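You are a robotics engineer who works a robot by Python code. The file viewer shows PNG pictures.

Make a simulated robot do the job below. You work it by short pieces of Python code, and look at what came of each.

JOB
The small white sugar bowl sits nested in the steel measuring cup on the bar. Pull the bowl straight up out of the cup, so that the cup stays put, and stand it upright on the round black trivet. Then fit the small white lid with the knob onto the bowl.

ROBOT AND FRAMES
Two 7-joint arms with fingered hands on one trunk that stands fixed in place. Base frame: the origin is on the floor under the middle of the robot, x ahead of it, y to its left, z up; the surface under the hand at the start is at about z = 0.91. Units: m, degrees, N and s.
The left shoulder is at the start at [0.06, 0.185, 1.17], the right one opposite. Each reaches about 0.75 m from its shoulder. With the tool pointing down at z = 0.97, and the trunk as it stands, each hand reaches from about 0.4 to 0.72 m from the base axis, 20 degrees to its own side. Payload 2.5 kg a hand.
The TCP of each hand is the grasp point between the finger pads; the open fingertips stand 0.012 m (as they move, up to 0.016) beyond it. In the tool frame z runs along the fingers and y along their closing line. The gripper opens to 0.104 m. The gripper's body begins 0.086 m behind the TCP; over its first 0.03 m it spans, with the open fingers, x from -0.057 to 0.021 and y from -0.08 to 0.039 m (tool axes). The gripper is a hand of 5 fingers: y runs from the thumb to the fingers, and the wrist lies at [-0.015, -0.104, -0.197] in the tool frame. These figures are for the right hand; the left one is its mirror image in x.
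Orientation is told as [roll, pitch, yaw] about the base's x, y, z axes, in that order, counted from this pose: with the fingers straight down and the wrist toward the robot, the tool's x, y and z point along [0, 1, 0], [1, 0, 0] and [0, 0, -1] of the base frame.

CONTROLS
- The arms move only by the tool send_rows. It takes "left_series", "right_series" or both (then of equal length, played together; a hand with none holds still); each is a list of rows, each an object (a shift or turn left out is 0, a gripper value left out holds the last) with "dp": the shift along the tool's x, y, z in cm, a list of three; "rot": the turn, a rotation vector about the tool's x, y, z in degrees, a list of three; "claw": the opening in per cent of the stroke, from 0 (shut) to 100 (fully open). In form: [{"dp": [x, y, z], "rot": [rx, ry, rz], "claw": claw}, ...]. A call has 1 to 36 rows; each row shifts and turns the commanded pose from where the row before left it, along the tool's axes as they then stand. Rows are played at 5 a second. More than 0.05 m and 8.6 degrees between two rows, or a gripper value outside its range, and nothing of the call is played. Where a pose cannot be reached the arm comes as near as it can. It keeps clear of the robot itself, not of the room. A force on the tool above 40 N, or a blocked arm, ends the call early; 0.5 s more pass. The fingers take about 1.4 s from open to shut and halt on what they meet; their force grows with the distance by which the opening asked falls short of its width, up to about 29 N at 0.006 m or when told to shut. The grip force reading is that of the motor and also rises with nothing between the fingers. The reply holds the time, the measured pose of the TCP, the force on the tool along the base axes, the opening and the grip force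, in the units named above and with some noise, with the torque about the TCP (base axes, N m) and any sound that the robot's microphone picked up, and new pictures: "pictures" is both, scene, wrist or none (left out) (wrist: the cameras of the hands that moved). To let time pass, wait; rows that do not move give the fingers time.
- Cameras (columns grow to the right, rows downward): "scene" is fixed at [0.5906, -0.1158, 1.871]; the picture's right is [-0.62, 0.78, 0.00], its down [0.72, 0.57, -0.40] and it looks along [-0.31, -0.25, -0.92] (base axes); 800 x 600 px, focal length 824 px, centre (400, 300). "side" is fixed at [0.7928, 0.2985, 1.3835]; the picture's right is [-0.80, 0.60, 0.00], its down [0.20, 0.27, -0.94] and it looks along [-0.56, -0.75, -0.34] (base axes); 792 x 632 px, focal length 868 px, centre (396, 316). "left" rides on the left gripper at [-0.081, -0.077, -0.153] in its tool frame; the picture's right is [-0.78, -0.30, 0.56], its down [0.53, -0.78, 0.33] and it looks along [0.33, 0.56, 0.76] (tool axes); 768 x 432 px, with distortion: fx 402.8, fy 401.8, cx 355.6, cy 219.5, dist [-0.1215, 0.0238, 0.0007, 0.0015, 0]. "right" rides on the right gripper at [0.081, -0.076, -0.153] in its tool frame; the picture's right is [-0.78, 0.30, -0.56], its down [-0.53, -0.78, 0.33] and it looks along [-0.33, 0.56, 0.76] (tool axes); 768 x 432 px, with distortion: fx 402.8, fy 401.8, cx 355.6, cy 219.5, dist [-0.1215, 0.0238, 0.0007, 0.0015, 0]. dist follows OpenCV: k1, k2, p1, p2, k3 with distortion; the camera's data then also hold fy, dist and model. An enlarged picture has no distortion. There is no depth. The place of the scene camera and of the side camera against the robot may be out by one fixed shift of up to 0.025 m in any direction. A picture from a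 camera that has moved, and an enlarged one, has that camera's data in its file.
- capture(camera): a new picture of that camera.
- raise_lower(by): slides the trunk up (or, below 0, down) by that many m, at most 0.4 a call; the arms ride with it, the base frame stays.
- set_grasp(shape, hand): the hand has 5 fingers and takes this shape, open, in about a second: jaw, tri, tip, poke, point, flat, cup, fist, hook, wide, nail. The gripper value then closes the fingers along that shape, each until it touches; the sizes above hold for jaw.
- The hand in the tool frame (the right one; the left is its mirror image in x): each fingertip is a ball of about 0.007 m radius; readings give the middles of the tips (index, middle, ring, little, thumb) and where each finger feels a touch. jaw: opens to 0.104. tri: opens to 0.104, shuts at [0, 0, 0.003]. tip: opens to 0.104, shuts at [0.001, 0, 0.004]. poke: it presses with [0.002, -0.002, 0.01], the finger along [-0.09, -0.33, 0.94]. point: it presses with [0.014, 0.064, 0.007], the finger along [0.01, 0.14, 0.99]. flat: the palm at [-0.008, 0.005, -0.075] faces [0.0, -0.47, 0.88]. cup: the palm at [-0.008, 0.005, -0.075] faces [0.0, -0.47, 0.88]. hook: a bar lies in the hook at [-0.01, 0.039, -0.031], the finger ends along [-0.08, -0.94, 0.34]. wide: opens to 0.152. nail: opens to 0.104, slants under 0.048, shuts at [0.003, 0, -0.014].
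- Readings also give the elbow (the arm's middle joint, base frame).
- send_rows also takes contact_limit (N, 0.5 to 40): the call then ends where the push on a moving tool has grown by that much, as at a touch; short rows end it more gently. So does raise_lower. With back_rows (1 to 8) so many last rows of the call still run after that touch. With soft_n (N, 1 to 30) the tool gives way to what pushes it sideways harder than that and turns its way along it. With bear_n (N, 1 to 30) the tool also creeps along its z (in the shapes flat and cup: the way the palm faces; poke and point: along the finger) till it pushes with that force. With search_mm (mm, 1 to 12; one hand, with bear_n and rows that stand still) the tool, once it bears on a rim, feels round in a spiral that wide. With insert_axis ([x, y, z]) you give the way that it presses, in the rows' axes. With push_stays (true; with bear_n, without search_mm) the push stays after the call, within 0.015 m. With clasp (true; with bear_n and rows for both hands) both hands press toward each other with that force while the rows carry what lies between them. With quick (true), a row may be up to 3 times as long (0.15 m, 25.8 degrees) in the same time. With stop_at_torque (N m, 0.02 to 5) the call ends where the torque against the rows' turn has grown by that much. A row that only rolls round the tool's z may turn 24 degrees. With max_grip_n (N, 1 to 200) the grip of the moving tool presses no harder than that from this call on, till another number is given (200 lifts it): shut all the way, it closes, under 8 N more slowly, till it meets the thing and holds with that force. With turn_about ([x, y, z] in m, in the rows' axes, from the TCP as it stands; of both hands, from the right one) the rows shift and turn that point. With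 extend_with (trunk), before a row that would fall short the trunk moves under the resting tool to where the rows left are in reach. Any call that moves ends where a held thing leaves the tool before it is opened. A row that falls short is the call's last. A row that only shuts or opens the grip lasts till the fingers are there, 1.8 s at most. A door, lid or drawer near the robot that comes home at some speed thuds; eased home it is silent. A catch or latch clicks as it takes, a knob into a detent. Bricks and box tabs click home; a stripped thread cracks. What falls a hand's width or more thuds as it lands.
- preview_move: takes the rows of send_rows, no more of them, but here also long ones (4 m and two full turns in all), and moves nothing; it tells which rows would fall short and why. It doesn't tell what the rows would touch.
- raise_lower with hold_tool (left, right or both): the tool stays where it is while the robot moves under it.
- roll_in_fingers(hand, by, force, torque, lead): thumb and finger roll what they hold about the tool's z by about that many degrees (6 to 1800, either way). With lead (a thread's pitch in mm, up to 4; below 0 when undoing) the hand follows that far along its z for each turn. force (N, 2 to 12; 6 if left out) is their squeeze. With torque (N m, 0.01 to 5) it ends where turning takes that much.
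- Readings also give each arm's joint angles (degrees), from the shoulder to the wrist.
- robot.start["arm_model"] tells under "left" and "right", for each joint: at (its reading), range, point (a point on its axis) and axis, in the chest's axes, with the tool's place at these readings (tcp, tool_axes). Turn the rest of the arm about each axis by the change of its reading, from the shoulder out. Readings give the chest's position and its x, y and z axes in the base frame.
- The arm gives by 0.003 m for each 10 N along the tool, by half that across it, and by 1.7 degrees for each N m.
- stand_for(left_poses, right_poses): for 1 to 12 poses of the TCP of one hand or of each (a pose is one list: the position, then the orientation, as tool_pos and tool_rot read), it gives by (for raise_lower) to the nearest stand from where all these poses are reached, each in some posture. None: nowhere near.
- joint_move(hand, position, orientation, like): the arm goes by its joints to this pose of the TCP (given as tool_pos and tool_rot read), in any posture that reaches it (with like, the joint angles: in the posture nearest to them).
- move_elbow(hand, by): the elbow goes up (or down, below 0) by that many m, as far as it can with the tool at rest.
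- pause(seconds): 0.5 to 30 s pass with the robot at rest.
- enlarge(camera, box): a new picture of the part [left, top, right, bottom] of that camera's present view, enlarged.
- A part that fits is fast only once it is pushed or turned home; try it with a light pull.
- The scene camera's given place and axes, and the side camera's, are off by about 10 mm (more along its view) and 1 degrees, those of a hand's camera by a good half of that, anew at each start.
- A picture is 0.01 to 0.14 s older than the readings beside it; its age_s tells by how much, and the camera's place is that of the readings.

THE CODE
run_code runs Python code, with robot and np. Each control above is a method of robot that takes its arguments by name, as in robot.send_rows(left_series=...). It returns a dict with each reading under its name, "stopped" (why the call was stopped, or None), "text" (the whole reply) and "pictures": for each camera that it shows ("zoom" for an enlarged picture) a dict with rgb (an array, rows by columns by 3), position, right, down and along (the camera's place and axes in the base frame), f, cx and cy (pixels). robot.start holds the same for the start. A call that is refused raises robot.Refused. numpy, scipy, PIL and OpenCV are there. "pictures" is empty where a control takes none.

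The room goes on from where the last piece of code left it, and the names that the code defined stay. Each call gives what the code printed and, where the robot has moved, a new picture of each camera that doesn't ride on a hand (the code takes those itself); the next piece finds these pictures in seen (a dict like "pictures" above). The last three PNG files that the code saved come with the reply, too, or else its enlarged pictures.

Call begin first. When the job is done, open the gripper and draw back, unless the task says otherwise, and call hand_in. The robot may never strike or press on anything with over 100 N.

Request:
begin()

```text
The code runs in /workdir/runs/start0.
clock: 0.0
left_tool_pos: [0.3794, -0.0436, 1.2041]
left_tool_rot: [0.1, 0.1, 0.0]
left_contact_force: [0.1, 0.2, 0.4]
left_ft_torque: [-0.01, -0.02, -0.01]
left_grip_width: 0.1034
left_grip_force: 0.2
left_shape: jaw
left_fingertips: [[-0.0052, 0.0578, 0.0031], [0.011, 0.0594, 0.0039], [0.0283, 0.0602, 0.0], [0.0427, 0.0569, -0.0192], [-0.0008, -0.0592, 0.0022]]
left_joint angles: [132.8, 12.5, -84.5, 96.6, 96.4, -96.0, 84.7]
left_elbow: [0.2535, 0.2225, 1.3521]
right_tool_pos: [0.3003, -0.4041, 1.2481]
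right_tool_rot: [0.1, 0.0, 0.0]
right_contact_force: [0.7, 0.4, 0.1]
right_ft_torque: [-0.03, -0.03, -0.01]
right_grip_width: 0.1036
right_grip_force: 0.0
right_shape: jaw
right_fingertips: [[0.0054, 0.0575, 0.0027], [-0.0107, 0.0586, 0.0038], [-0.0283, 0.0594, -0.0006], [-0.0429, 0.0567, -0.0198], [-0.0001, -0.0589, 0.0018]]
right_joint angles: [37.0, 112.9, 8.3, 95.0, 113.6, -95.6, 7.9]
right_elbow: [0.0107, -0.4335, 1.2693]
trunk travel left (down, up): [-0.725, 0.125]
chest position: [0.0024, -0.0023, 1.1698]
chest axes: [[1.0, 0.0002, -0.0023], [-0.0002, 1.0, 0.0021], [0.0023, -0.0021, 1.0]]
at 0 s; pictures: scene, side
```

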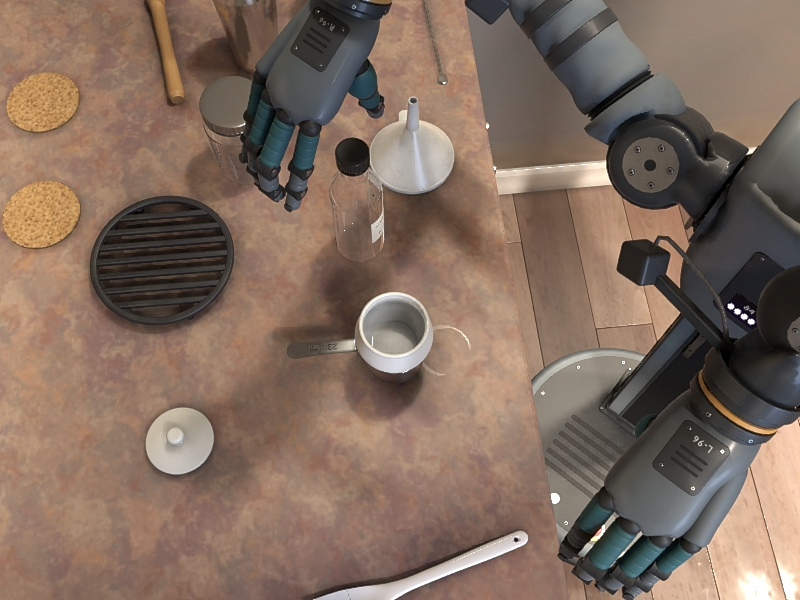

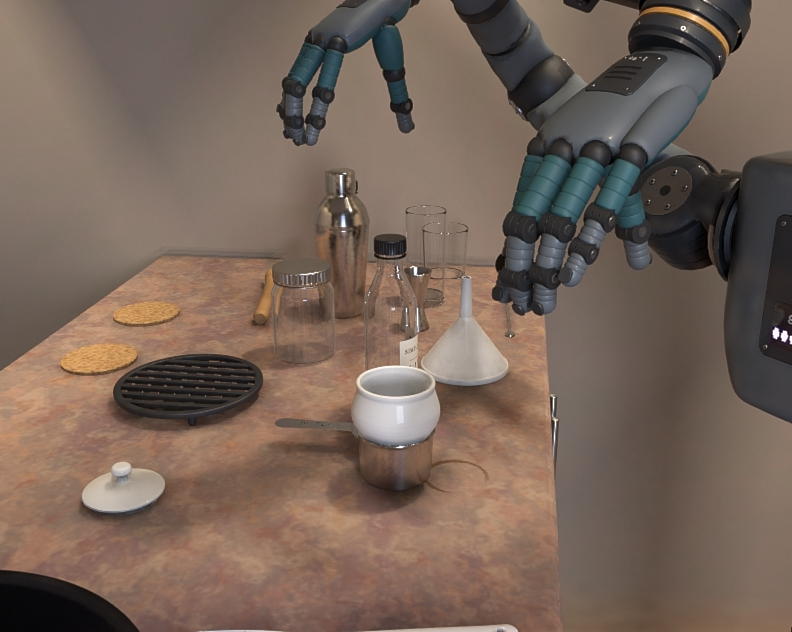

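```python
import numpy as np, cv2
from PIL import Image
print(robot.start.keys())
for k,v in robot.start['pictures'].items():
    print(k,{a:b for a,b in v.items() if a!='rgb'})
print(robot.start['arm_model'])
z1=robot.enlarge(camera='scene',box=[270,260,490,425])
z2=robot.enlarge(camera='side',box=[260,340,500,520])
print(z1['text'])
print({a:b for a,b in z1['pictures']['zoom'].items() if a!='rgb'})
```

```text
dict_keys(['stopped', 'text', 'clock', 'left_tool_pos', 'left_tool_rot', 'left_contact_force', 'left_ft_torque', 'left_grip_width', 'left_grip_force', 'left_shape', 'left_fingertips', 'left_joint angles', 'left_elbow', 'right_tool_pos', 'right_tool_rot', 'right_contact_force', 'right_ft_torque', 'right_grip_width', 'right_grip_force', 'right_shape', 'right_fingertips', 'right_joint angles', 'right_elbow', 'trunk travel left (down, up)', 'chest position', 'chest axes', 'pictures', 'arm_model'])
scene {'position': array([ 0.5906, -0.1158,  1.871 ]), 'right': array([-0.6238,  0.7816,  0.    ]), 'down': array([ 0.7158,  0.5712, -0.4017]), 'along': array([-0.314 , -0.2506, -0.9158]), 'f': 824.2, 'cx': 400.0, 'cy': 300.0, 'age_s': 0.078}
right {'position': array([ 0.2243, -0.3226,  1.4004]), 'right': array([ 0.2949, -0.7775,  0.5555]), 'down': array([-0.7775, -0.5331, -0.3334]), 'along': array([ 0.5553, -0.3336, -0.7618]), 'f': 402.8, 'cx': 355.6, 'cy': 219.5, 'fy': 401.8, 'dist': array([-0.1215,  0.0238,  0.0007,  0.0015,  0.    ]), 'model': 'radial', 'age_s': 0.091}
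left {'position': array([ 0.3049, -0.1249,  1.3569]), 'right': array([-0.2964, -0.7759, -0.5569]), 'down': array([-0.7774,  0.5347, -0.3312]), 'along': array([ 0.5547,  0.3348, -0.7617]), 'f': 402.8, 'cx': 355.6, 'cy': 219.5, 'fy': 401.8, 'dist': array([-0.1215,  0.0238,  0.0007,  0.0015,  0.    ]), 'model': 'radial', 'age_s': 0.085}
side {'position': array([0.7928, 0.2985, 1.3835]), 'right': array([-0.801 ,  0.5986,  0.    ]), 'down': array([ 0.2029,  0.2714, -0.9408]), 'along': array([-0.5632, -0.7536, -0.3389]), 'f': 868.2, 'cx': 396.0, 'cy': 316.0, 'age_s': 0.076}
{'left': {'at': [132.8, 12.53, -84.53, 96.56, 96.36, -95.95, 84.67], 'range': [[-66.0, 170.0], [-23.0, 147.0], [-147.0, 147.0], [2.0, 144.0], [-164.0, 164.0], [-115.0, 115.0], [-172.0, 172.0]], 'point': [[0.0573, 0.1273, -0.0002], [0.0573, 0.1875, -0.0003], [0.1152, 0.2052, 0.0535], [0.2521, 0.227, 0.1835], [0.2674, 0.1484, 0.2087], [0.2694, -0.0233, 0.2333], [0.3026, -0.0234, 0.1895]], 'axis': [[0.0, -1.0, 0.0021], [-0.6811, 0.0016, 0.7322], [-0.7147, -0.2184, -0.6644], [0.6932, -0.0946, -0.7146], [-0.011, 0.9898, -0.1417], [-0.793, -0.095, -0.6017], [-0.6046, 0.0025, 0.7965]], 'slides': [False, False, False, False, False, False, False], 'tcp': [0.3745, -0.0389, 0.0365], 'tool_axes': [[-0.0002, 1.0, -0.0033], [1.0, 0.0002, 0.0035], [0.0035, -0.0033, -1.0]]}, 'right': {'at': [37.03, 112.94, 8.32, 95.05, 113.63, -95.59, 7.94], 'range': [[-66.0, 170.0], [-23.0, 147.0], [-147.0, 147.0], [2.0, 144.0], [-164.0, 164.0], [-115.0, 115.0], [-172.0, 172.0]], 'point': [[0.0573, -0.1223, 0.0004], [0.0573, -0.1825, 0.0005], [0.0382, -0.2571, 0.0258], [0.0079, -0.4298, 0.099], [0.0636, -0.4367, 0.1614], [0.1895, -0.4127, 0.2782], [0.2228, -0.4129, 0.2344]], 'axis': [[0.0, -1.0, 0.0021], [-0.7969, -0.0013, -0.6041], [-0.2355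, -0.9202, 0.3126], [-0.6658, 0.3871, 0.6379], [0.7259, 0.1387, 0.6736], [0.109, -0.9903, 0.0864], [0.6051, -0.0029, -0.7961]], 'slides': [False, False, False, False, False, False, False], 'tcp': [0.2948, -0.3984, 0.0813], 'tool_axes': [[0.001, 1.0, -0.0028], [1.0, -0.001, 0.0041], [0.0041, -0.0029, -1.0]]}}
3.64 times; it has an f, cx and cy of its own
{'position': array([ 0.5906, -0.1158,  1.871 ]), 'right': array([-0.6238,  0.7816,  0.    ]), 'down': array([ 0.7158,  0.5712, -0.4017]), 'along': array([-0.314 , -0.2506, -0.9158]), 'f': 2997.2, 'cx': 472.7, 'cy': 145.5, 'age_s': 0.078}
at 0 s; pictures: 002_zoom.png, 003_zoom.png
```

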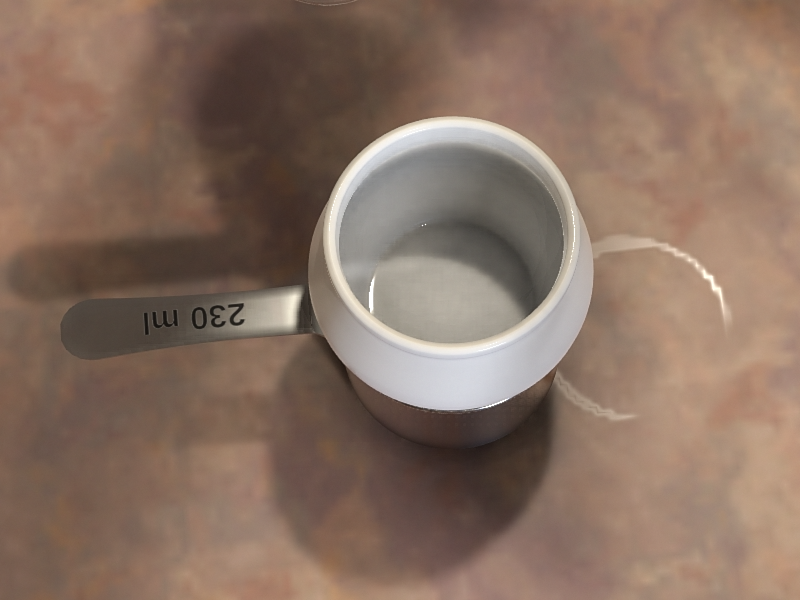

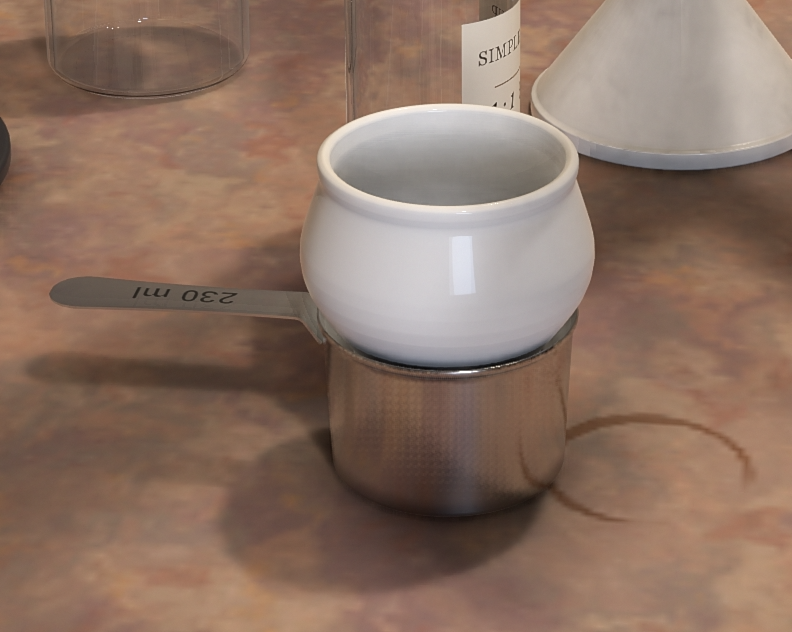

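```python
Z={}
Z['b_scene']=z1['pictures']['zoom'];Z['b_side']=z2['pictures']['zoom']
Z['l_scene']=robot.enlarge(camera='scene',box=[110,390,250,495])['pictures']['zoom']
Z['l_side']=robot.enlarge(camera='side',box=[55,435,195,545])['pictures']['zoom']
Z['t_side']=robot.enlarge(camera='side',box=[90,320,290,460])['pictures']['zoom']
```

```text
at 0 s; pictures: 004_zoom.png, 005_zoom.png, 006_zoom.png
```

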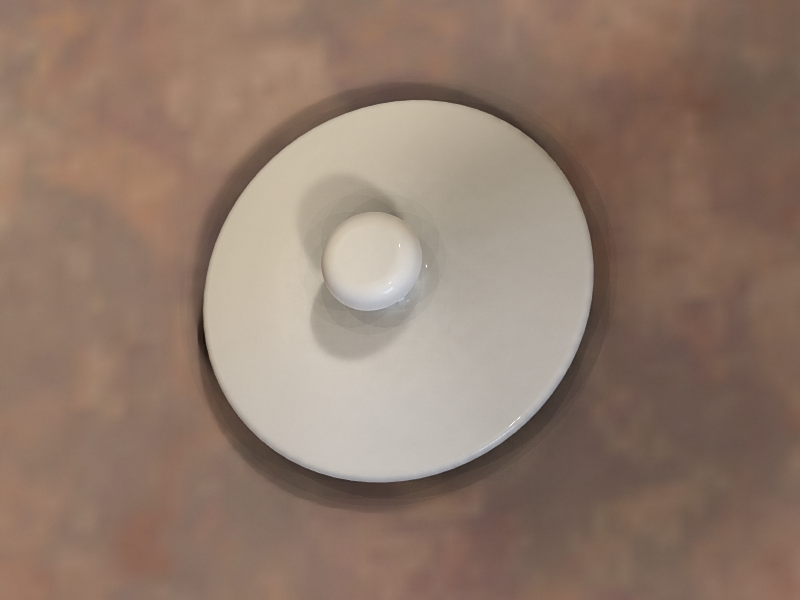

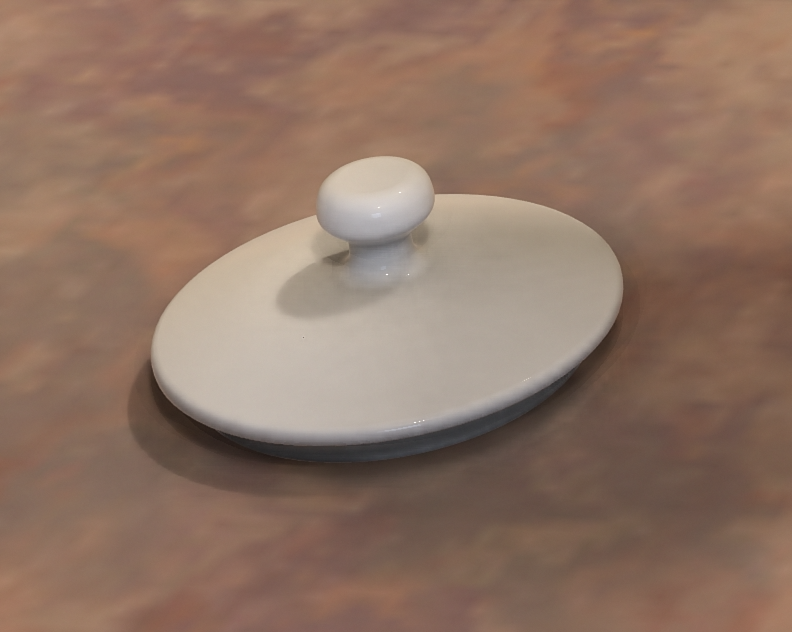

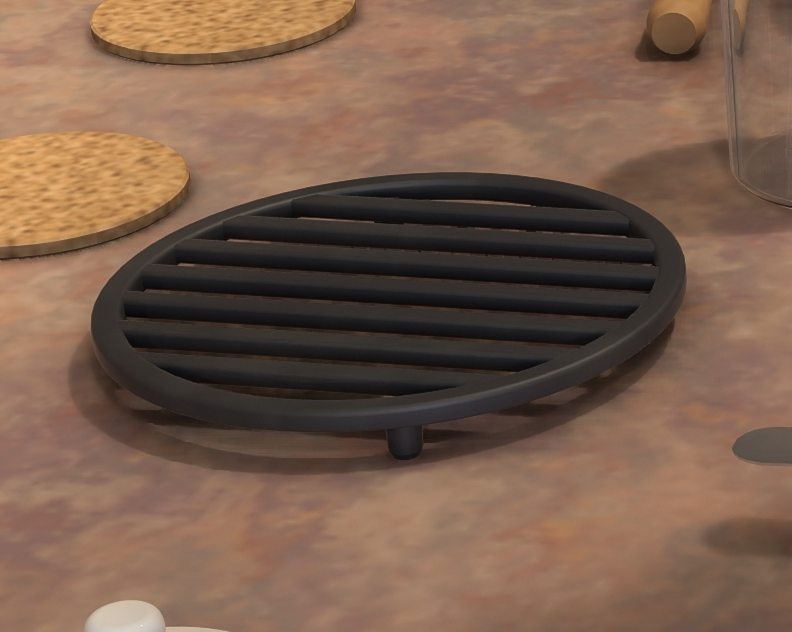

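```python
Z['t_scene']=robot.enlarge(camera='scene',box=[62,185,262,335])['pictures']['zoom']
Image.fromarray(Z['t_scene']['rgb']).save('ts.png')
Image.fromarray(robot.start['pictures']['left']['rgb']).save('l.png')
Image.fromarray(robot.start['pictures']['right']['rgb']).save('r.png')
```

```text
at 0 s; pictures: ts.png, l.png, r.png
```

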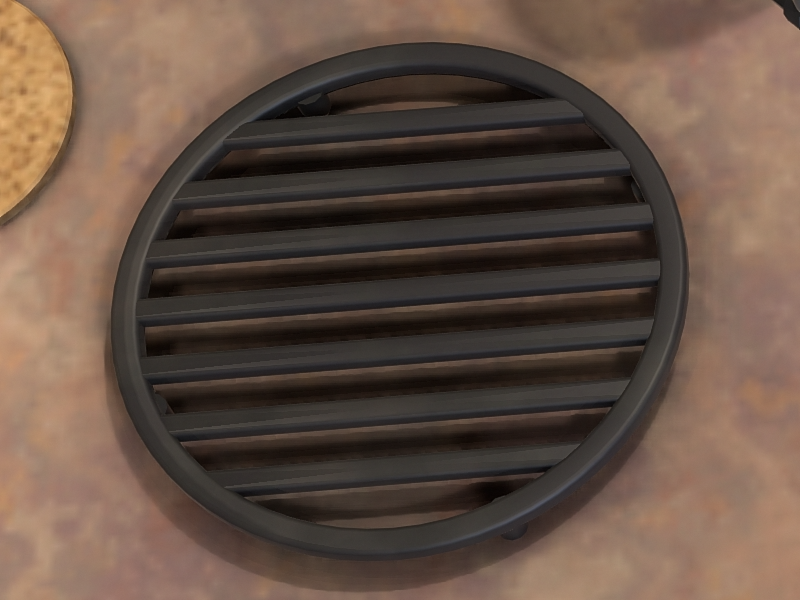

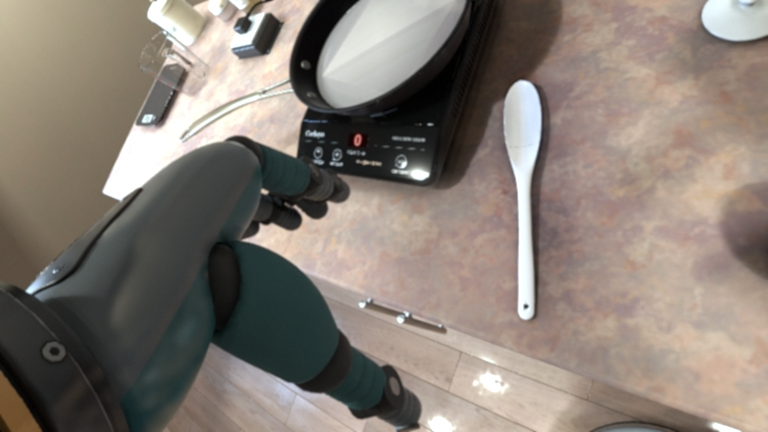

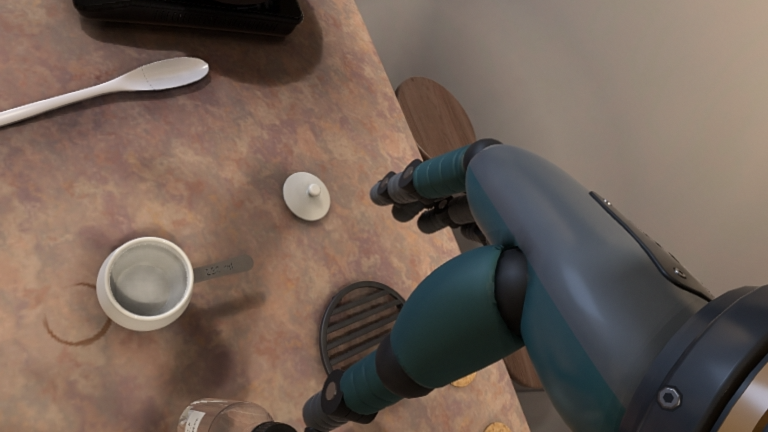

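```python
from scipy.optimize import least_squares
from scipy.spatial.transform import Rotation as Rot
def ray(c,u,v):
    if 'dist' in c and c['dist'] is not None:
        K=np.array([[c['f'],0,c['cx']],[0,c.get('fy',c['f']),c['cy']],[0,0,1]])
        x,y=cv2.undistortPointsIter(np.array([[[u,v]]],float),K,np.array(c['dist'],float),None,None,(3,100,1e-9))[0,0]
    else:
        x=(u-c['cx'])/c['f'];y=(v-c['cy'])/c['f']
    d=x*np.array(c['right'])+y*np.array(c['down'])+np.array(c['along'])
    return np.array(c['position'],float),d/np.linalg.norm(d)
def proj(c,P):
    P=np.atleast_2d(P)-np.array(c['position'])
    x=P@c['right'];y=P@c['down'];z=P@c['along']
    x=x/z;y=y/z
    if 'dist' in c and c['dist'] is not None:
        k1,k2,p1,p2,k3=c['dist'];r2=x*x+y*y
        s=1+k1*r2+k2*r2*r2+k3*r2**3
        x,y=x*s+2*p1*x*y+p2*(r2+2*x*x),y*s+p1*(r2+2*y*y)+2*p2*x*y
    return np.stack([x*c['f']+c['cx'],y*c.get('fy',c['f'])+c['cy']],1)
def onz(c,u,v,z):
    o,d=ray(c,u,v);return o+d*(z-o[2])/d[2]
def tri(*obs):
    A=np.zeros((3,3));b=np.zeros(3);rs=[]
    for c,u,v in obs:
        o,d=ray(c,u,v);M=np.eye(3)-np.outer(d,d);A+=M;b+=M@o;rs.append((o,M))
    P=np.linalg.solve(A,b)
    return P,[round(float(np.linalg.norm(M@(P-o))),4) for o,M in rs]
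np.set_printoptions(precision=4,suppress=True)
S=robot.start['pictures']
print('bowl rim', tri((Z['b_scene'],451,238),(Z['b_side'],448,158)))
print('bowl rim3', tri((Z['b_scene'],451,238),(Z['b_side'],448,158),(S['right'],149,278)))
print('knob',tri((Z['l_scene'],370,255),(Z['l_side'],374,178)))
print('knob3',tri((Z['l_scene'],370,255),(Z['l_side'],374,178),(S['right'],315,189)))
print('lid ctr',tri((Z['l_scene'],399,291),(Z['l_side'],388,316)))
print('triv',tri((Z['t_scene'],400,296),(Z['t_side'],390,292)))
print('handle tip',tri((Z['b_scene'],61,331),(Z['b_side'],49,294)), tri((Z['b_scene'],61,331),(S['right'],253,262)),tri((Z['b_side'],49,294),(S['right'],253,262)))
print('spoon hole',tri((S['scene'],517,540),(S['left'],526,306)))
print('bottle cap',tri((S['scene'],352,153),(S['side'],390,238)))
print('funnel tip',tri((S['scene'],413,99),(S['side'],466,277)))
print('jar lid',tri((S['scene'],230,101),(S['side'],301,266)))
for n,(u,v) in dict(e1=(466,0),e2=(555,600),e3=(510,290)).items(): print(n,onz(S['scene'],u,v,0.91))
```

```text
bowl rim (array([ 0.328 , -0.3296,  1.0324]), [0.0035, 0.0035])
bowl rim3 (array([ 0.3242, -0.3279,  1.03  ]), [0.0072, 0.0024, 0.0079])
knob (array([ 0.5635, -0.4587,  0.9611]), [0.0026, 0.0026])
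knob3 (array([ 0.5611, -0.4533,  0.9578]), [0.0086, 0.0048, 0.0125])
lid ctr (array([ 0.5642, -0.459 ,  0.934 ]), [0.0029, 0.0029])
triv (array([ 0.4136, -0.6383,  0.9424]), [0.0015, 0.0015])
handle tip (array([ 0.4134, -0.4216,  0.9762]), [0.0024, 0.0024]) (array([ 0.4116, -0.4192,  0.9623]), [0.008, 0.008]) (array([ 0.4089, -0.413 ,  0.9757]), [0.0064, 0.0064])
spoon hole (array([ 0.41  , -0.0843,  0.9175]), [0.007, 0.007])
bottle cap (array([ 0.2361, -0.461 ,  1.1366]), [0.0021, 0.0021])
funnel tip (array([ 0.0936, -0.4909,  1.0572]), [0.0012, 0.0012])
jar lid (array([ 0.233 , -0.6626,  1.0558]), [0.0011, 0.0011])
e1 [-0.1892 -0.6102  0.91  ]
e2 [ 0.4361 -0.0214  0.91  ]
e3 [ 0.1623 -0.2774  0.91  ]
at 0 s; pictures: none, as the robot has not moved
```

```python
R0=np.array([[0,1,0],[1,0,0],[0,0,-1]],float).T
def Rof(rpy): return Rot.from_euler('xyz',rpy,degrees=True).as_matrix()@R0
def rpyof(R): return Rot.from_matrix(R@R0.T).as_euler('xyz',degrees=True)
last=dict(robot.start)
def upd(r):
    for k,v in r.items():
        if k not in('pictures',): last[k]=v
    return r
def pose(h): return np.array(last[h+'_tool_pos'],float),Rof(last[h+'_tool_rot'])
def mkrows(p0,Ra,p1,Rb,step=0.025,astep=6,n=None,claw=None):
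    rv=Rot.from_matrix(Ra.T@Rb).as_rotvec()
    if n is None: n=int(max(1,np.ceil(np.linalg.norm(p1-p0)/step),np.ceil(np.degrees(np.linalg.norm(rv))/astep)))
    rows=[];Rc=Ra.copy()
    for i in range(n):
        r={'dp':[float(x) for x in Rc.T@(p1-p0)/n*100],'rot':[float(x) for x in np.degrees(rv/n)]}
        if claw is not None: r['claw']=claw
        rows.append(r);Rc=Rc@Rot.from_rotvec(rv/n).as_matrix()
    return rows
def show(h,r=None):
    r=r or last
    print(h,'pos',r[h+'_tool_pos'],'rot',r[h+'_tool_rot'],'F',r[h+'_contact_force'],'T',r[h+'_ft_torque'],'w',r[h+'_grip_width'],'gf',r[h+'_grip_force'],'elb',r[h+'_elbow'],'stopped',r.get('stopped'))
def go(h,p,rpy=None,step=0.025,astep=6,claw=None,quiet=False,**kw):
    p0,Ra=pose(h);Rb=Ra if rpy is None else Rof(rpy)
    rows=mkrows(p0,Ra,np.array(p,float),Rb,step,astep,claw=claw)
    for i in range(0,len(rows),36):
        r=upd(robot.send_rows(**{h+'_series':rows[i:i+36]},**kw))
        if r['stopped']: break
    if not quiet: show(h,r)
    return r
def prev(h,wps):
    p0,Ra=pose(h);rows=[]
    for p,rpy in wps:
        p=np.array(p,float);Rb=Rof(rpy)
        rows+=mkrows(p0,Ra,p,Rb,n=1);p0,Ra=p,Rb
    r=robot.preview_move(**{h+'_series':rows});print(r['text']);return r
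prev('right',[([0.326,-0.328,1.15],[0,0,0]),([0.326,-0.328,0.99],[0,0,0]),([0.326,-0.328,1.1],[0,0,0]),([0.45,-0.45,1.1],[0,0,-20]),([0.41,-0.635,1.1],[0,0,-45]),([0.41,-0.635,0.96],[0,0,-45]),([0.41,-0.635,1.1],[0,0,-45]),([0.563,-0.457,1.1],[0,0,-30]),([0.563,-0.457,0.94],[0,0,-30])])
for yaw in (0,-20,-45,-60):
    print(yaw,robot.stand_for(right_poses=[[0.326,-0.328,0.99,0,0,yaw],[0.41,-0.635,0.96,0,0,yaw],[0.563,-0.457,0.94,0,0,yaw]])['text'])
```

```text
every row is in reach
right fingertips at the last pose, as now bent (base frame): [[0.615, -0.48, 0.938], [0.608, -0.495, 0.937], [0.599, -0.51, 0.941], [0.59, -0.522, 0.96], [0.511, -0.426, 0.939]]
0 by: None
-20 by: 0.0
-45 by: -0.1
-60 by: 0.0
at 0 s; pictures: scene, side
```

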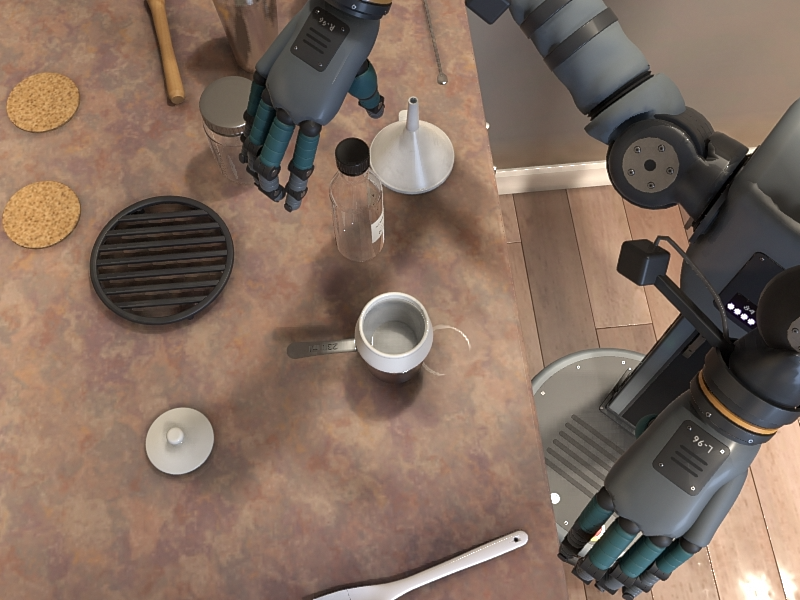

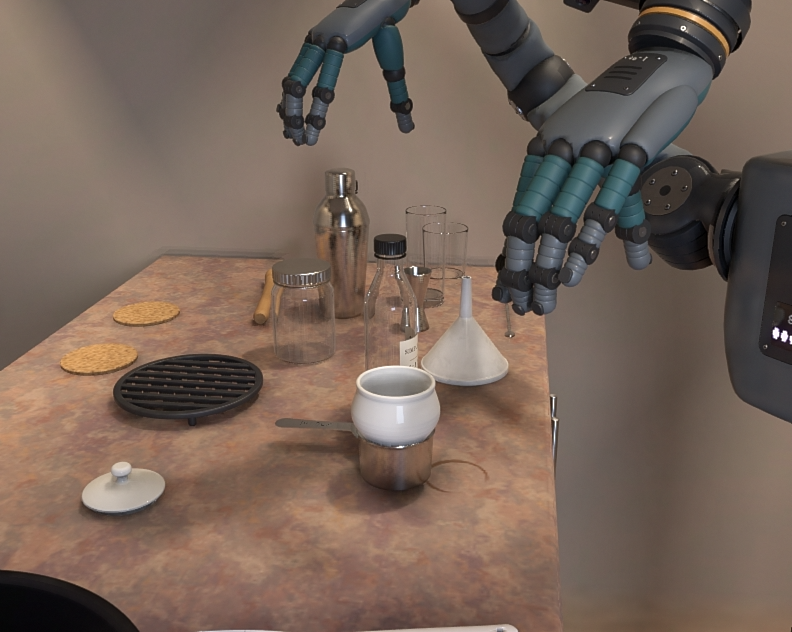

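```python
go('left',[0.38,0.05,1.21])
V=[]
def snap(name,h='right'):
    r=robot.capture(camera=h);c=dict(r['pictures'][h]);
    c['tool']=pose(h);c['name']=name;c['hand']=h
    V.append(c);Image.fromarray(c['rgb']).save(name+'.png');return c
c=dict(S['right']);c['tool']=(np.array(robot.start['right_tool_pos']),Rof(robot.start['right_tool_rot']));c['name']='v0';c['hand']='right';V.append(c)
for n,p,rpy in [('vA',[0.34,-0.36,1.19],[0,0,0]),('vB',[0.40,-0.40,1.18],[0,0,-30]),('vC',[0.42,-0.52,1.18],[0,0,-58])]:
    r=go('right',p,rpy);upd(robot.pause(seconds=0.5));snap(n)
    print(last['right_joint angles'],last['chest position'])
```

```text
left pos [0.3801, 0.0488, 1.2102] rot [0.1, 0.1, 0.0] F [0.3, -0.8, 0.2] T [0.03, 0.0, -0.01] w 0.1034 gf 0.0 elb [0.2401, 0.3076, 1.3322] stopped None
right pos [0.339, -0.3589, 1.19] rot [-0.2, -0.2, -0.1] F [-0.3, -0.2, -0.4] T [-0.01, -0.01, -0.04] w 0.1036 gf 0.0 elb [0.0265, -0.4406, 1.2501] stopped None
[34.8, 108.0, 4.5, 109.9, 107.3, -85.6, 20.2] [0.0032, -0.0015, 1.1702]
right pos [0.3988, -0.4006, 1.1795] rot [-0.2, 0.0, -29.6] F [-0.1, -1.6, 0.1] T [0.03, 0.0, -0.03] w 0.1034 gf 0.2 elb [0.0557, -0.4119, 1.3162] stopped None
[9.7, 122.1, 9.9, 102.2, 99.4, -74.9, 46.4] [0.0036, -0.0014, 1.1702]
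right pos [0.4197, -0.5197, 1.1792] rot [0.2, 0.3, -58.1] F [-0.3, 0.1, -0.5] T [-0.02, 0.0, 0.01] w 0.1034 gf 0.2 elb [0.0986, -0.3983, 1.333] stopped None
[-7.0, 127.1, 8.7, 76.7, 96.7, -75.2, 54.4] [0.0045, -0.0034, 1.1698]
at 8 s; pictures: scene, side, vA.png, vB.png, vC.png
```

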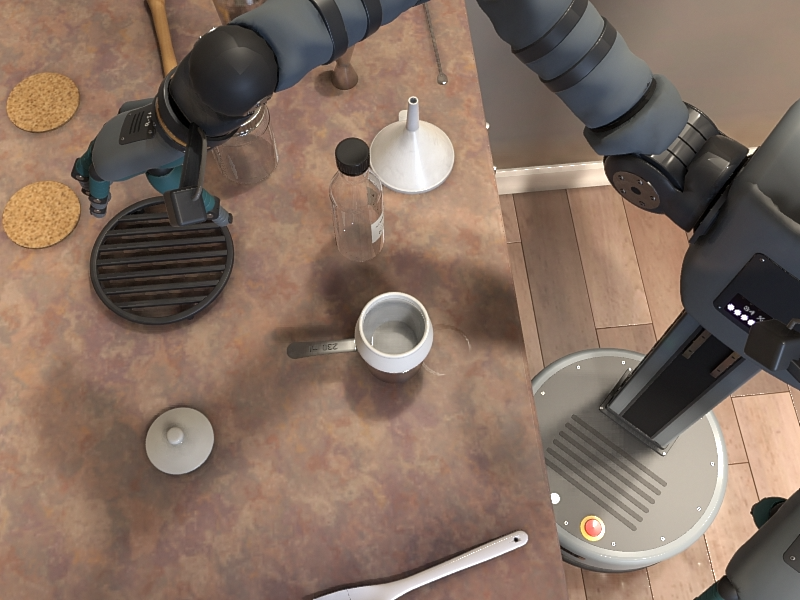

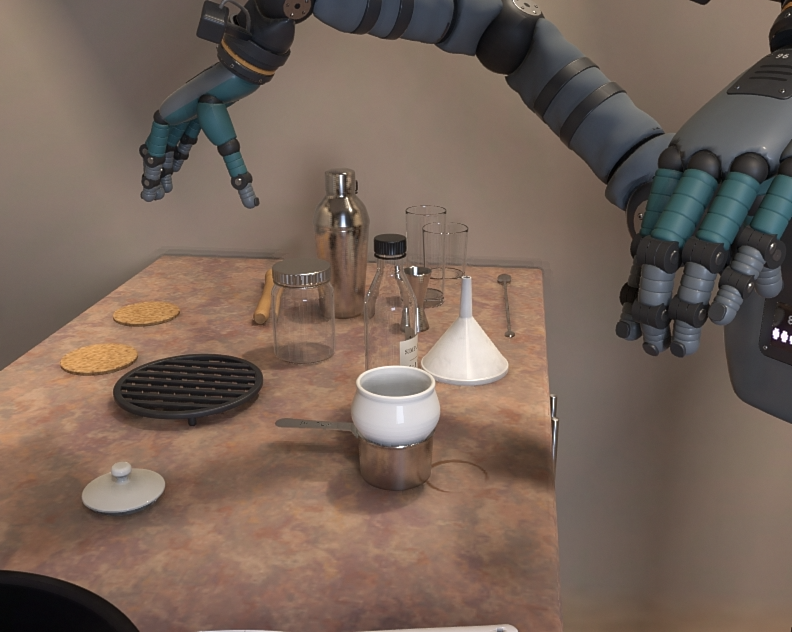

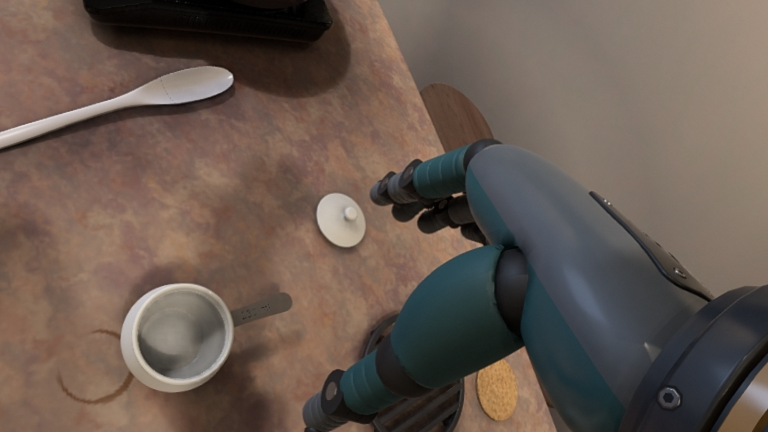

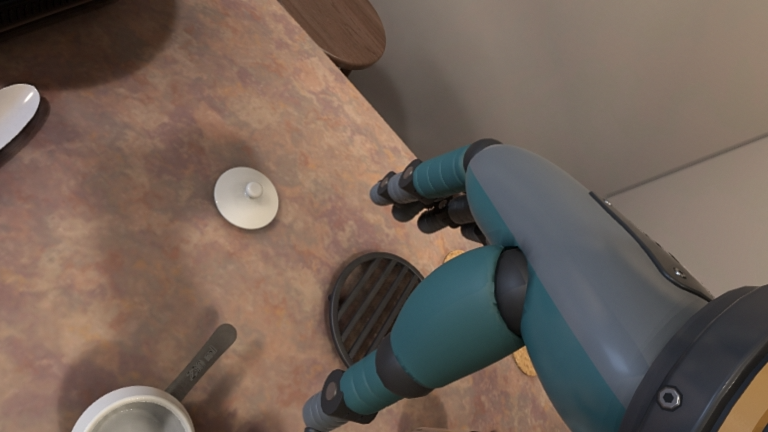

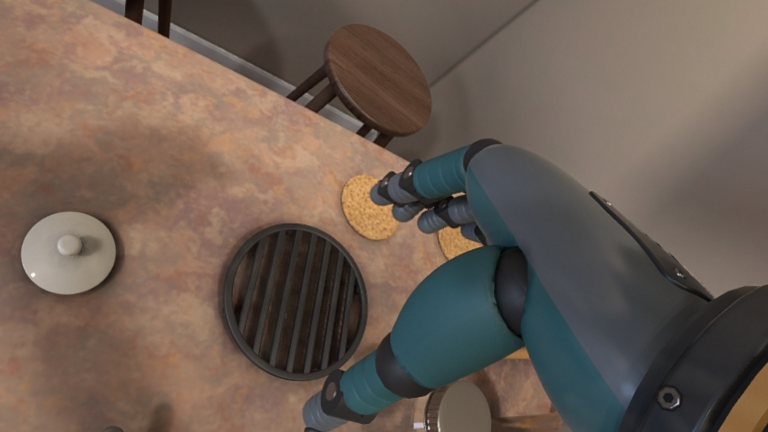

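```python
Sclear={k:dict(v) for k,v in seen.items()}
W=[('vD',[0.46,-0.46,1.17],[12,15,-30]),('vE',[0.47,-0.36,1.12],[0,18,-5]),('vF',[0.40,-0.30,1.18],[-12,5,-35])]
r=prev('right',[(p,o) for n,p,o in W])
if 'every row is in reach' in r['text']:
  for n,p,rpy in W:
    r=go('right',p,rpy);upd(robot.pause(seconds=0.5));snap(n)
    print(last['right_joint angles'],last['chest position'])
```

```text
every row is in reach
right fingertips at the last pose, as now bent (base frame): [[0.451, -0.329, 1.17], [0.442, -0.344, 1.173], [0.434, -0.357, 1.18], [0.427, -0.366, 1.202], [0.353, -0.267, 1.183]]
right pos [0.4611, -0.4601, 1.1695] rot [11.9, 14.7, -30.0] F [0.2, -0.1, -0.6] T [-0.02, -0.01, -0.01] w 0.1034 gf 0.0 elb [0.1519, -0.3961, 1.3092] stopped None
[-27.4, 125.9, 27.8, 53.8, 122.1, -79.8, 20.2] [0.0048, -0.0034, 1.1698]
right pos [0.4698, -0.3605, 1.12] rot [0.0, 17.8, -5.0] F [0.1, -1.1, 0.2] T [-0.01, -0.03, 0.01] w 0.1034 gf 0.1 elb [0.1712, -0.3848, 1.3167] stopped None
[-31.8, 130.5, 31.8, 73.6, 120.2, -73.9, 12.3] [0.0046, -0.0013, 1.1704]
right pos [0.3995, -0.2998, 1.1814] rot [-11.9, 5.0, -35.1] F [0.2, -0.8, -0.1] T [0.01, 0.01, 0.0] w 0.1034 gf 0.0 elb [0.1222, -0.3592, 1.3661] stopped None
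[-13.4, 136.9, 35.2, 103.6, 103.4, -89.4, 65.1] [0.0025, -0.0013, 1.1701]
at 14 s; pictures: scene, side, vD.png, vE.png, vF.png
```

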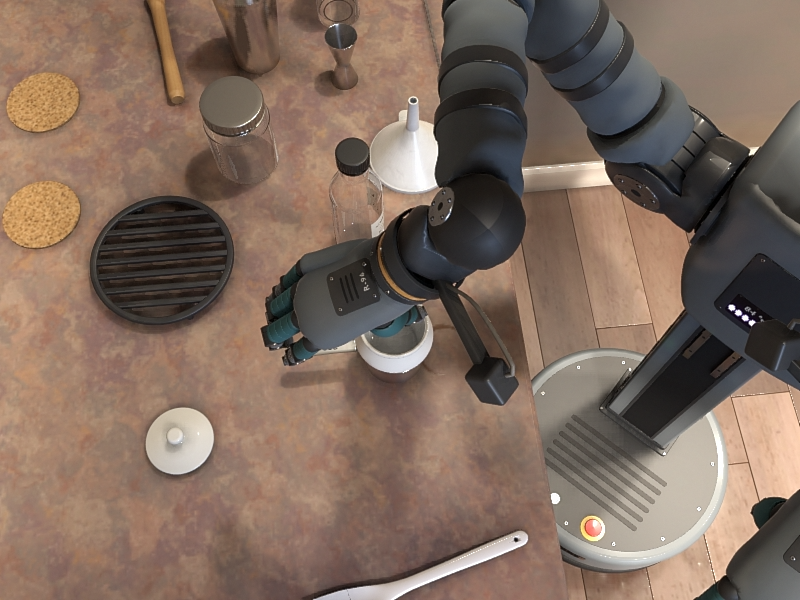

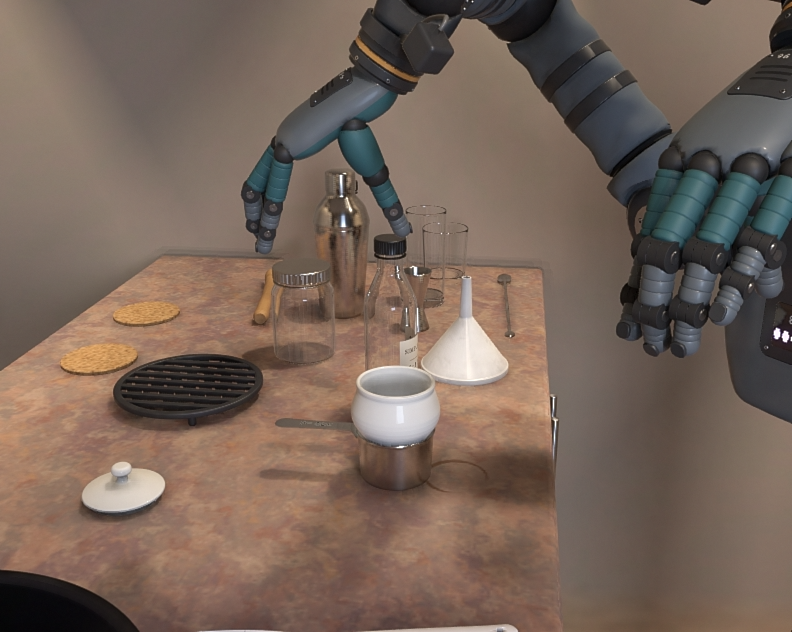

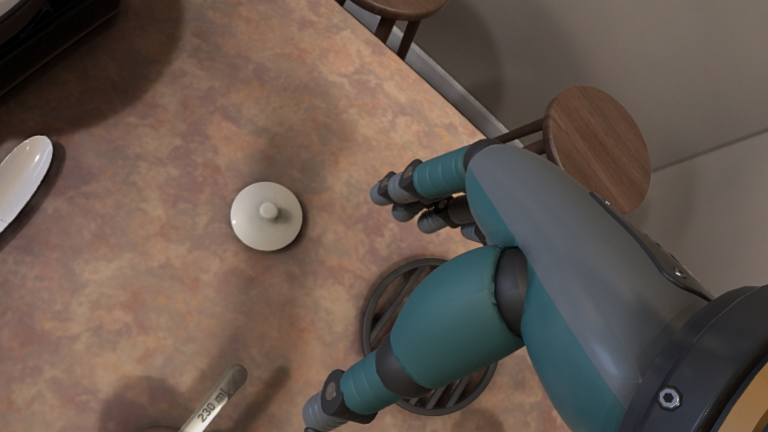

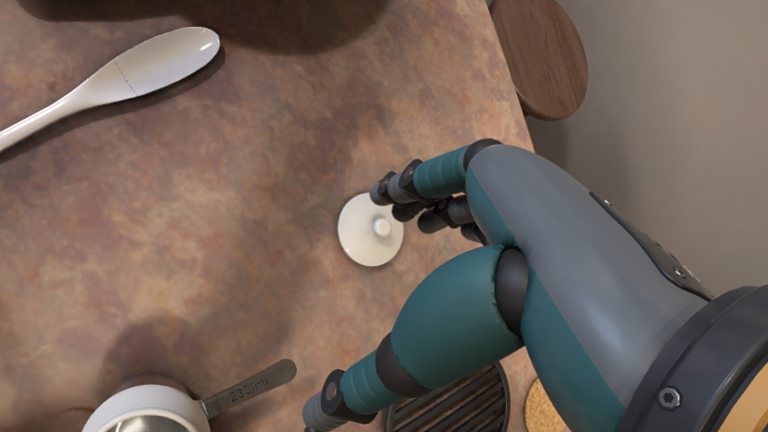

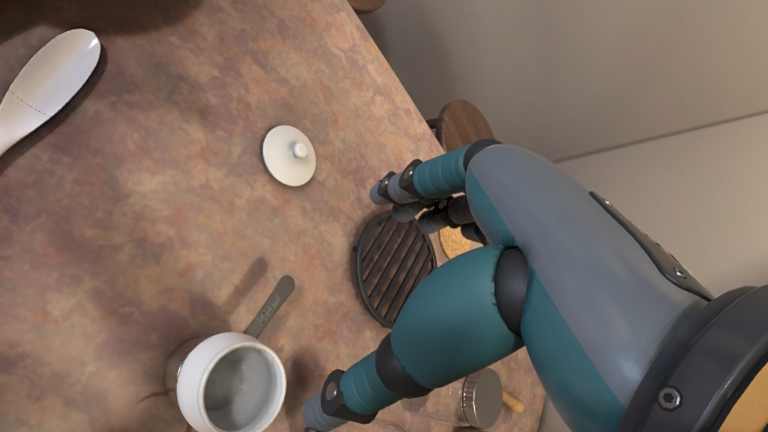

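```python
gx=np.arange(0.15,0.80,0.001);gy=np.arange(-0.80,0.0,0.001)
GX,GY=np.meshgrid(gx,gy)
def ortho(c,z):
    P=np.stack([GX.ravel(),GY.ravel(),np.full(GX.size,z)],1)
    uv=proj(c,P).astype(np.float32)
    Q=P-c['position'];zz=Q@c['along'];rr=np.hypot(Q@c['right'],Q@c['down'])/np.maximum(zz,1e-6)
    uv[(zz<0.05)|(rr>1.4)]=-10
    im=cv2.remap(c['rgb'],uv[:,0].reshape(GX.shape),uv[:,1].reshape(GX.shape),cv2.INTER_LINEAR)
    return im
def feat(im):
    f=im.astype(np.float32)+3
    m=((f[...,0]>f[...,2]*1.12)&(f[...,0]>55)).astype(np.uint8)
    L=np.log(f)
    g=np.stack([L[...,1],2*(L[...,1]-L[...,2]),2*(L[...,0]-L[...,1])],-1)
    g=cv2.GaussianBlur(g,(0,0),1.2)-cv2.GaussianBlur(g,(0,0),6)
    return g,cv2.erode(m,np.ones((5,5),np.uint8))
def corr(c,x,tool=None):
    # x: 3 shift + 3 rotvec, in camera axes
    C=np.stack([c['right'],c['down'],c['along']],1)
    U,_,Vt=np.linalg.svd(C);C=U@Vt
    d=dict(c);d['position']=np.array(c['position'])+C@x[:3]
    C2=C@Rot.from_rotvec(x[3:6]).as_matrix()
    d['right'],d['down'],d['along']=C2.T
    return d
cams=[Sclear['scene'],Sclear['side']]+V
def matchall(cc,z,sr=30):
    F=[feat(ortho(c,z)) for c in cc];M=[];h=22
    for j in range(1,len(cc)):
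      for i in ([0] if j==1 else [0]):
        n=0
        for y in range(60,len(gy)-60,22):
            for x in range(60,len(gx)-60,22):
                if F[j][1][y-h:y+h+1,x-h:x+h+1].mean()<0.99 or F[i][1][y-h:y+h+1,x-h:x+h+1].mean()<0.97: continue
                T=F[j][0][y-h:y+h+1,x-h:x+h+1];I=F[i][0][y-h-sr:y+h+sr+1,x-h-sr:x+h+sr+1]
                Rr=cv2.matchTemplate(I,T,cv2.TM_CCOEFF_NORMED);_,mx,_,(a,b)=cv2.minMaxLoc(Rr)
                if mx<0.6 or a in(0,2*sr) or b in(0,2*sr):continue
                da=0.5*(Rr[b,a-1]-Rr[b,a+1])/(Rr[b,a-1]-2*mx+Rr[b,a+1]);db=0.5*(Rr[b-1,a]-Rr[b+1,a])/(Rr[b-1,a]-2*mx+Rr[b+1,a])
                Pj=np.array([gx[x],gy[y],z]);Pi=Pj+np.array([a+da-sr,b+db-sr,0])*0.001
                M.append((i,j,*proj(cc[i],Pi)[0],*proj(cc[j],Pj)[0]));n+=1
        print(j,n,end='; ')
    return np.array(M)
def nxy(c,uv):
    if 'dist' in c:
        K=np.array([[c['f'],0,c['cx']],[0,c['fy'],c['cy']],[0,0,1]])
        return cv2.undistortPointsIter(uv.reshape(-1,1,2).copy(),K,np.array(c['dist'],float),None,None,(3,100,1e-9))[:,0]
    return (uv-[c['cx'],c['cy']])/c['f']
def cams_of(x):
    out=[corr(cams[0],x[0:6]),corr(cams[1],x[6:12])]
    for k,c in enumerate(cams[2:]): out.append(corr(corr(c,x[12:18]),x[19+6*k:25+6*k]))
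    return out
def hit(c,n,z):
    d=n[:,:1]*c['right']+n[:,1:]*c['down']+c['along'];return (c['position']+d*((z-c['position'][2])/d[:,2])[:,None])[:,:2]
def fit(M,x0):
    G=[]
    for j in np.unique(M[:,1]).astype(int):
        m=M[M[:,1]==j];G.append((j,nxy(cams[0],m[:,2:4]),nxy(cams[j],m[:,4:6])))
    sig=np.r_[[.015]*3,[.017]*3,[.015]*3,[.017]*3,[.005]*3,[.009]*3,.01,([.0004]*3+[.0012]*3)*len(V)]
    mu=np.zeros(len(sig));mu[18]=0.91
    def res(x,raw=False):
        cc=cams_of(x);e=np.concatenate([(hit(cc[0],a,x[18])-hit(cc[j],b,x[18])).ravel() for j,a,b in G])
        if raw:return e
        e=e/0.0006;e=np.sign(e)*np.sqrt(np.log1p(e*e))
        return np.r_[e,(x-mu)/sig]
    if x0 is None:
        x0=least_squares(lambda x:np.r_[res(x,True)/0.002,(x-mu)/sig],mu,loss='soft_l1',x_scale=sig).x
    s=least_squares(res,x0,x_scale=sig);e=res(s.x,True)
    print('med err',np.median(abs(e)));cov=np.linalg.inv(s.jac.T@s.jac)
    return s.x,np.sqrt(np.diag(cov))
M=matchall(cams,0.91);X,sd=fit(M,None)
M=matchall(cams_of(X),X[18],sr=6);X,sd=fit(M,X)
print(X[:6],X[6:12],X[12:18],X[18]);print(sd[:19]);print(X[19:].reshape(-1,6))
```

```text
1 225; 2 213; 3 164; 4 184; 5 96; 6 162; 7 129; 8 215; med err 0.00011099519668081315
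1 243; 2 216; 3 174; 4 184; 5 98; 6 167; 7 132; 8 217; med err 7.500653025876991e-05
[ 0.0132  0.0058  0.0224 -0.0022  0.0027 -0.0098] [ 0.0071  0.0186  0.0095 -0.0048  0.0034  0.0054] [-0.0033  0.0038 -0.0025 -0.0022  0.0011  0.0038] 0.9082273689644468
[0.0014 0.0011 0.0036 0.0009 0.0013 0.0023 0.0023 0.0013 0.0033 0.0003
 0.0024 0.0009 0.0009 0.0013 0.0017 0.0016 0.001  0.002  0.0013]
[[-0.0004 -0.0001 -0.      0.001  -0.0008 -0.0009]
 [ 0.0005 -0.0001 -0.0002 -0.0001  0.0017  0.    ]
 [-0.0003 -0.0002 -0.     -0.0004 -0.0013  0.0005]
 [-0.0002  0.      0.     -0.0006 -0.0008  0.0001]
 [ 0.0002 -0.     -0.0007  0.0004 -0.0001  0.    ]
 [ 0.0001 -0.0001  0.0007 -0.0005  0.0002  0.0003]
 [ 0.0001  0.0004  0.0002  0.0002  0.0011  0.    ]]
at 14 s; pictures: none, as the robot has not moved
```

```python
def cal(c,kind):
    return corr(c,{'scene':X[0:6],'side':X[6:12],'right':X[12:18]}[kind])
C={k:cal(v,k.split('_')[1]) for k,v in Z.items()}
CC=cams_of(X);CV={c['name']:c for c in CC[2:]}
print('bowl rim', tri((C['b_scene'],451,238),(C['b_side'],448,158)))
print('knob',tri((C['l_scene'],370,255),(C['l_side'],374,178)))
print('triv',tri((C['t_scene'],400,296),(C['t_side'],390,292)))
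print('handle tip',tri((C['b_scene'],61,331),(C['b_side'],49,294)))
print('bottle cap',tri((CC[0],352,153),(CC[1],390,238)))
print('funnel tip',tri((CC[0],413,99),(CC[1],466,277)))
print('jar lid',tri((CC[0],230,101),(CC[1],301,266)))
def circ(cx,cy,z,r,n=180):
    a=np.linspace(0,2*np.pi,n);return np.stack([cx+r*np.cos(a),cy+r*np.sin(a),np.full(n,z)],1)
def fitcirc(obs,x0):
    def res(x):
        return np.concatenate([[np.hypot(*(onz(c,u,v,x[2])[:2]-x[:2]))-x[3] for u,v in pts] for c,pts in obs])
    s=least_squares(res,x0);return s.x,np.abs(s.fun).max()
print('rim outer',fitcirc([(C['b_scene'],[(451,117),(323,240),(579,238),(451,357)]),(C['b_side'],[(317,160),(579,160),(448,104)])],[.32,-.33,1.02,.04]))
print('rim inner',fitcirc([(C['b_scene'],[(338,238),(564,238),(451,343)]),(C['b_side'],[(331,162),(565,160),(448,206)])],[.32,-.33,1.02,.04]))
print('lid',fitcirc([(C['l_scene'],[(420,100),(204,320),(594,265),(378,482)]),(C['l_side'],[(151,357),(623,287),(465,195),(310,443)])],[.56,-.45,.92,.04]))
print('triv',fitcirc([(C['t_scene'],[(428,43),(112,332),(688,268),(372,558)]),(C['t_side'],[(91,325),(686,265),(470,173),(310,418)])],[.41,-.63,.93,.08]))
```

```text
bowl rim (array([ 0.3198, -0.3195,  1.0103]), [0.0004, 0.0004])
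knob (array([ 0.5557, -0.4434,  0.9434]), [0.0001, 0.0001])
triv (array([ 0.407 , -0.623 ,  0.9227]), [0.0, 0.0])
handle tip (array([ 0.406 , -0.4092,  0.9559]), [0.0004, 0.0004])
bottle cap (array([ 0.2276, -0.4517,  1.1126]), [0.0006, 0.0006])
funnel tip (array([ 0.0841, -0.4829,  1.0318]), [0.0002, 0.0002])
jar lid (array([ 0.2258, -0.6511,  1.0323]), [0.0005, 0.0005])
rim outer (array([ 0.3192, -0.3201,  1.0106,  0.0388]), np.float64(0.0005613573908486227))
rim inner (array([ 0.3192, -0.3201,  1.0105,  0.0344]), np.float64(0.0007025831654480022))
lid (array([ 0.556 , -0.4438,  0.917 ,  0.0391]), np.float64(0.0008704765310286328))
triv (array([ 0.4059, -0.6227,  0.9247,  0.0895]), np.float64(0.0008393922710718815))
at 14 s; pictures: none, as the robot has not moved
```

```python
B=np.array([0.3192,-0.3201]);LID=np.array([0.5558,-0.4436]);TRV=np.array([0.406,-0.6227])
def profile(c,pts,ctr,zs):
    return [(round(z,4),round(min(np.hypot(*(onz(c,u,v,z)[:2]-ctr)) for u,v in pts),4)) for z in zs]
Rr=[(579,180),(588,212),(594,245),(594,275),(589,295),(578,315),(560,338),(530,356)]
Ll=[(318,185),(308,215),(301,250),(303,280),(312,303),(330,332),(360,352)]
zs=np.arange(0.955,1.012,0.005)
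for a,b in zip(profile(C['b_side'],Rr,B,zs),profile(C['b_side'],Ll,B,zs)):print(float(a[0]),float(a[1]),float(b[1]))
print('cup rim',fitcirc([(C['b_side'],[(322,325),(579,315),(455,373),(380,364),(540,355)]),(C['b_scene'],[(457,411)])],[.32,-.33,.96,.04]))
print('cup foot',fitcirc([(C['b_side'],[(332,462),(565,462),(450,518),(380,504),(530,497)]),(C['b_scene'],[(460,448),(380,420),(535,412)])],[.32,-.33,.91,.04]))
print('floor',fitcirc([(C['b_scene'],[(371,295),(450,222),(533,295),(400,237),(505,243)])],[.32,-.33,.96,.03]))
def overlay(c,circs,name,col=(255,0,0)):
    im=c['rgb'].copy()
    for q in circs:
        for u,v in proj(c,circ(*q,n=90)):
            if 0<=u<im.shape[1] and 0<=v<im.shape[0]: cv2.circle(im,(int(round(u)),int(round(v))),1,col,-1)
    Image.fromarray(im).save(name)
qs=[(*B,1.0106,0.0388),(*B,0.985,0.044),(*B,0.96,0.0398),(*B,0.908,0.037)]
overlay(C['b_side'],qs,'o1.png');overlay(C['b_scene'],qs+[(*B,0.955,0.026)],'o2.png');overlay(CV['vA'],qs+[(*LID,0.917,0.039)],'o3.png')
```

```text
0.955 0.0321 0.0316
0.96 0.0384 0.0374
0.965 0.0413 0.0411
0.97 0.0436 0.043
0.975 0.0445 0.0441
0.98 0.0443 0.0439
0.985 0.0443 0.0444
0.99 0.0426 0.0419
0.995 0.0423 0.0414
1.0 0.04 0.0386
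1.005 0.0394 0.0388
1.01 0.0417 0.0418
cup rim (array([ 0.3184, -0.3203,  0.9592,  0.0393]), np.float64(0.00015064958421138336))
cup foot (array([ 0.3182, -0.321 ,  0.9088,  0.0358]), np.float64(0.000932767872662145))
floor (array([ 0.5795, -0.1078,  1.8481,  0.    ]), np.float64(7.609041271154002e-09))
at 14 s; pictures: o1.png, o2.png, o3.png
```

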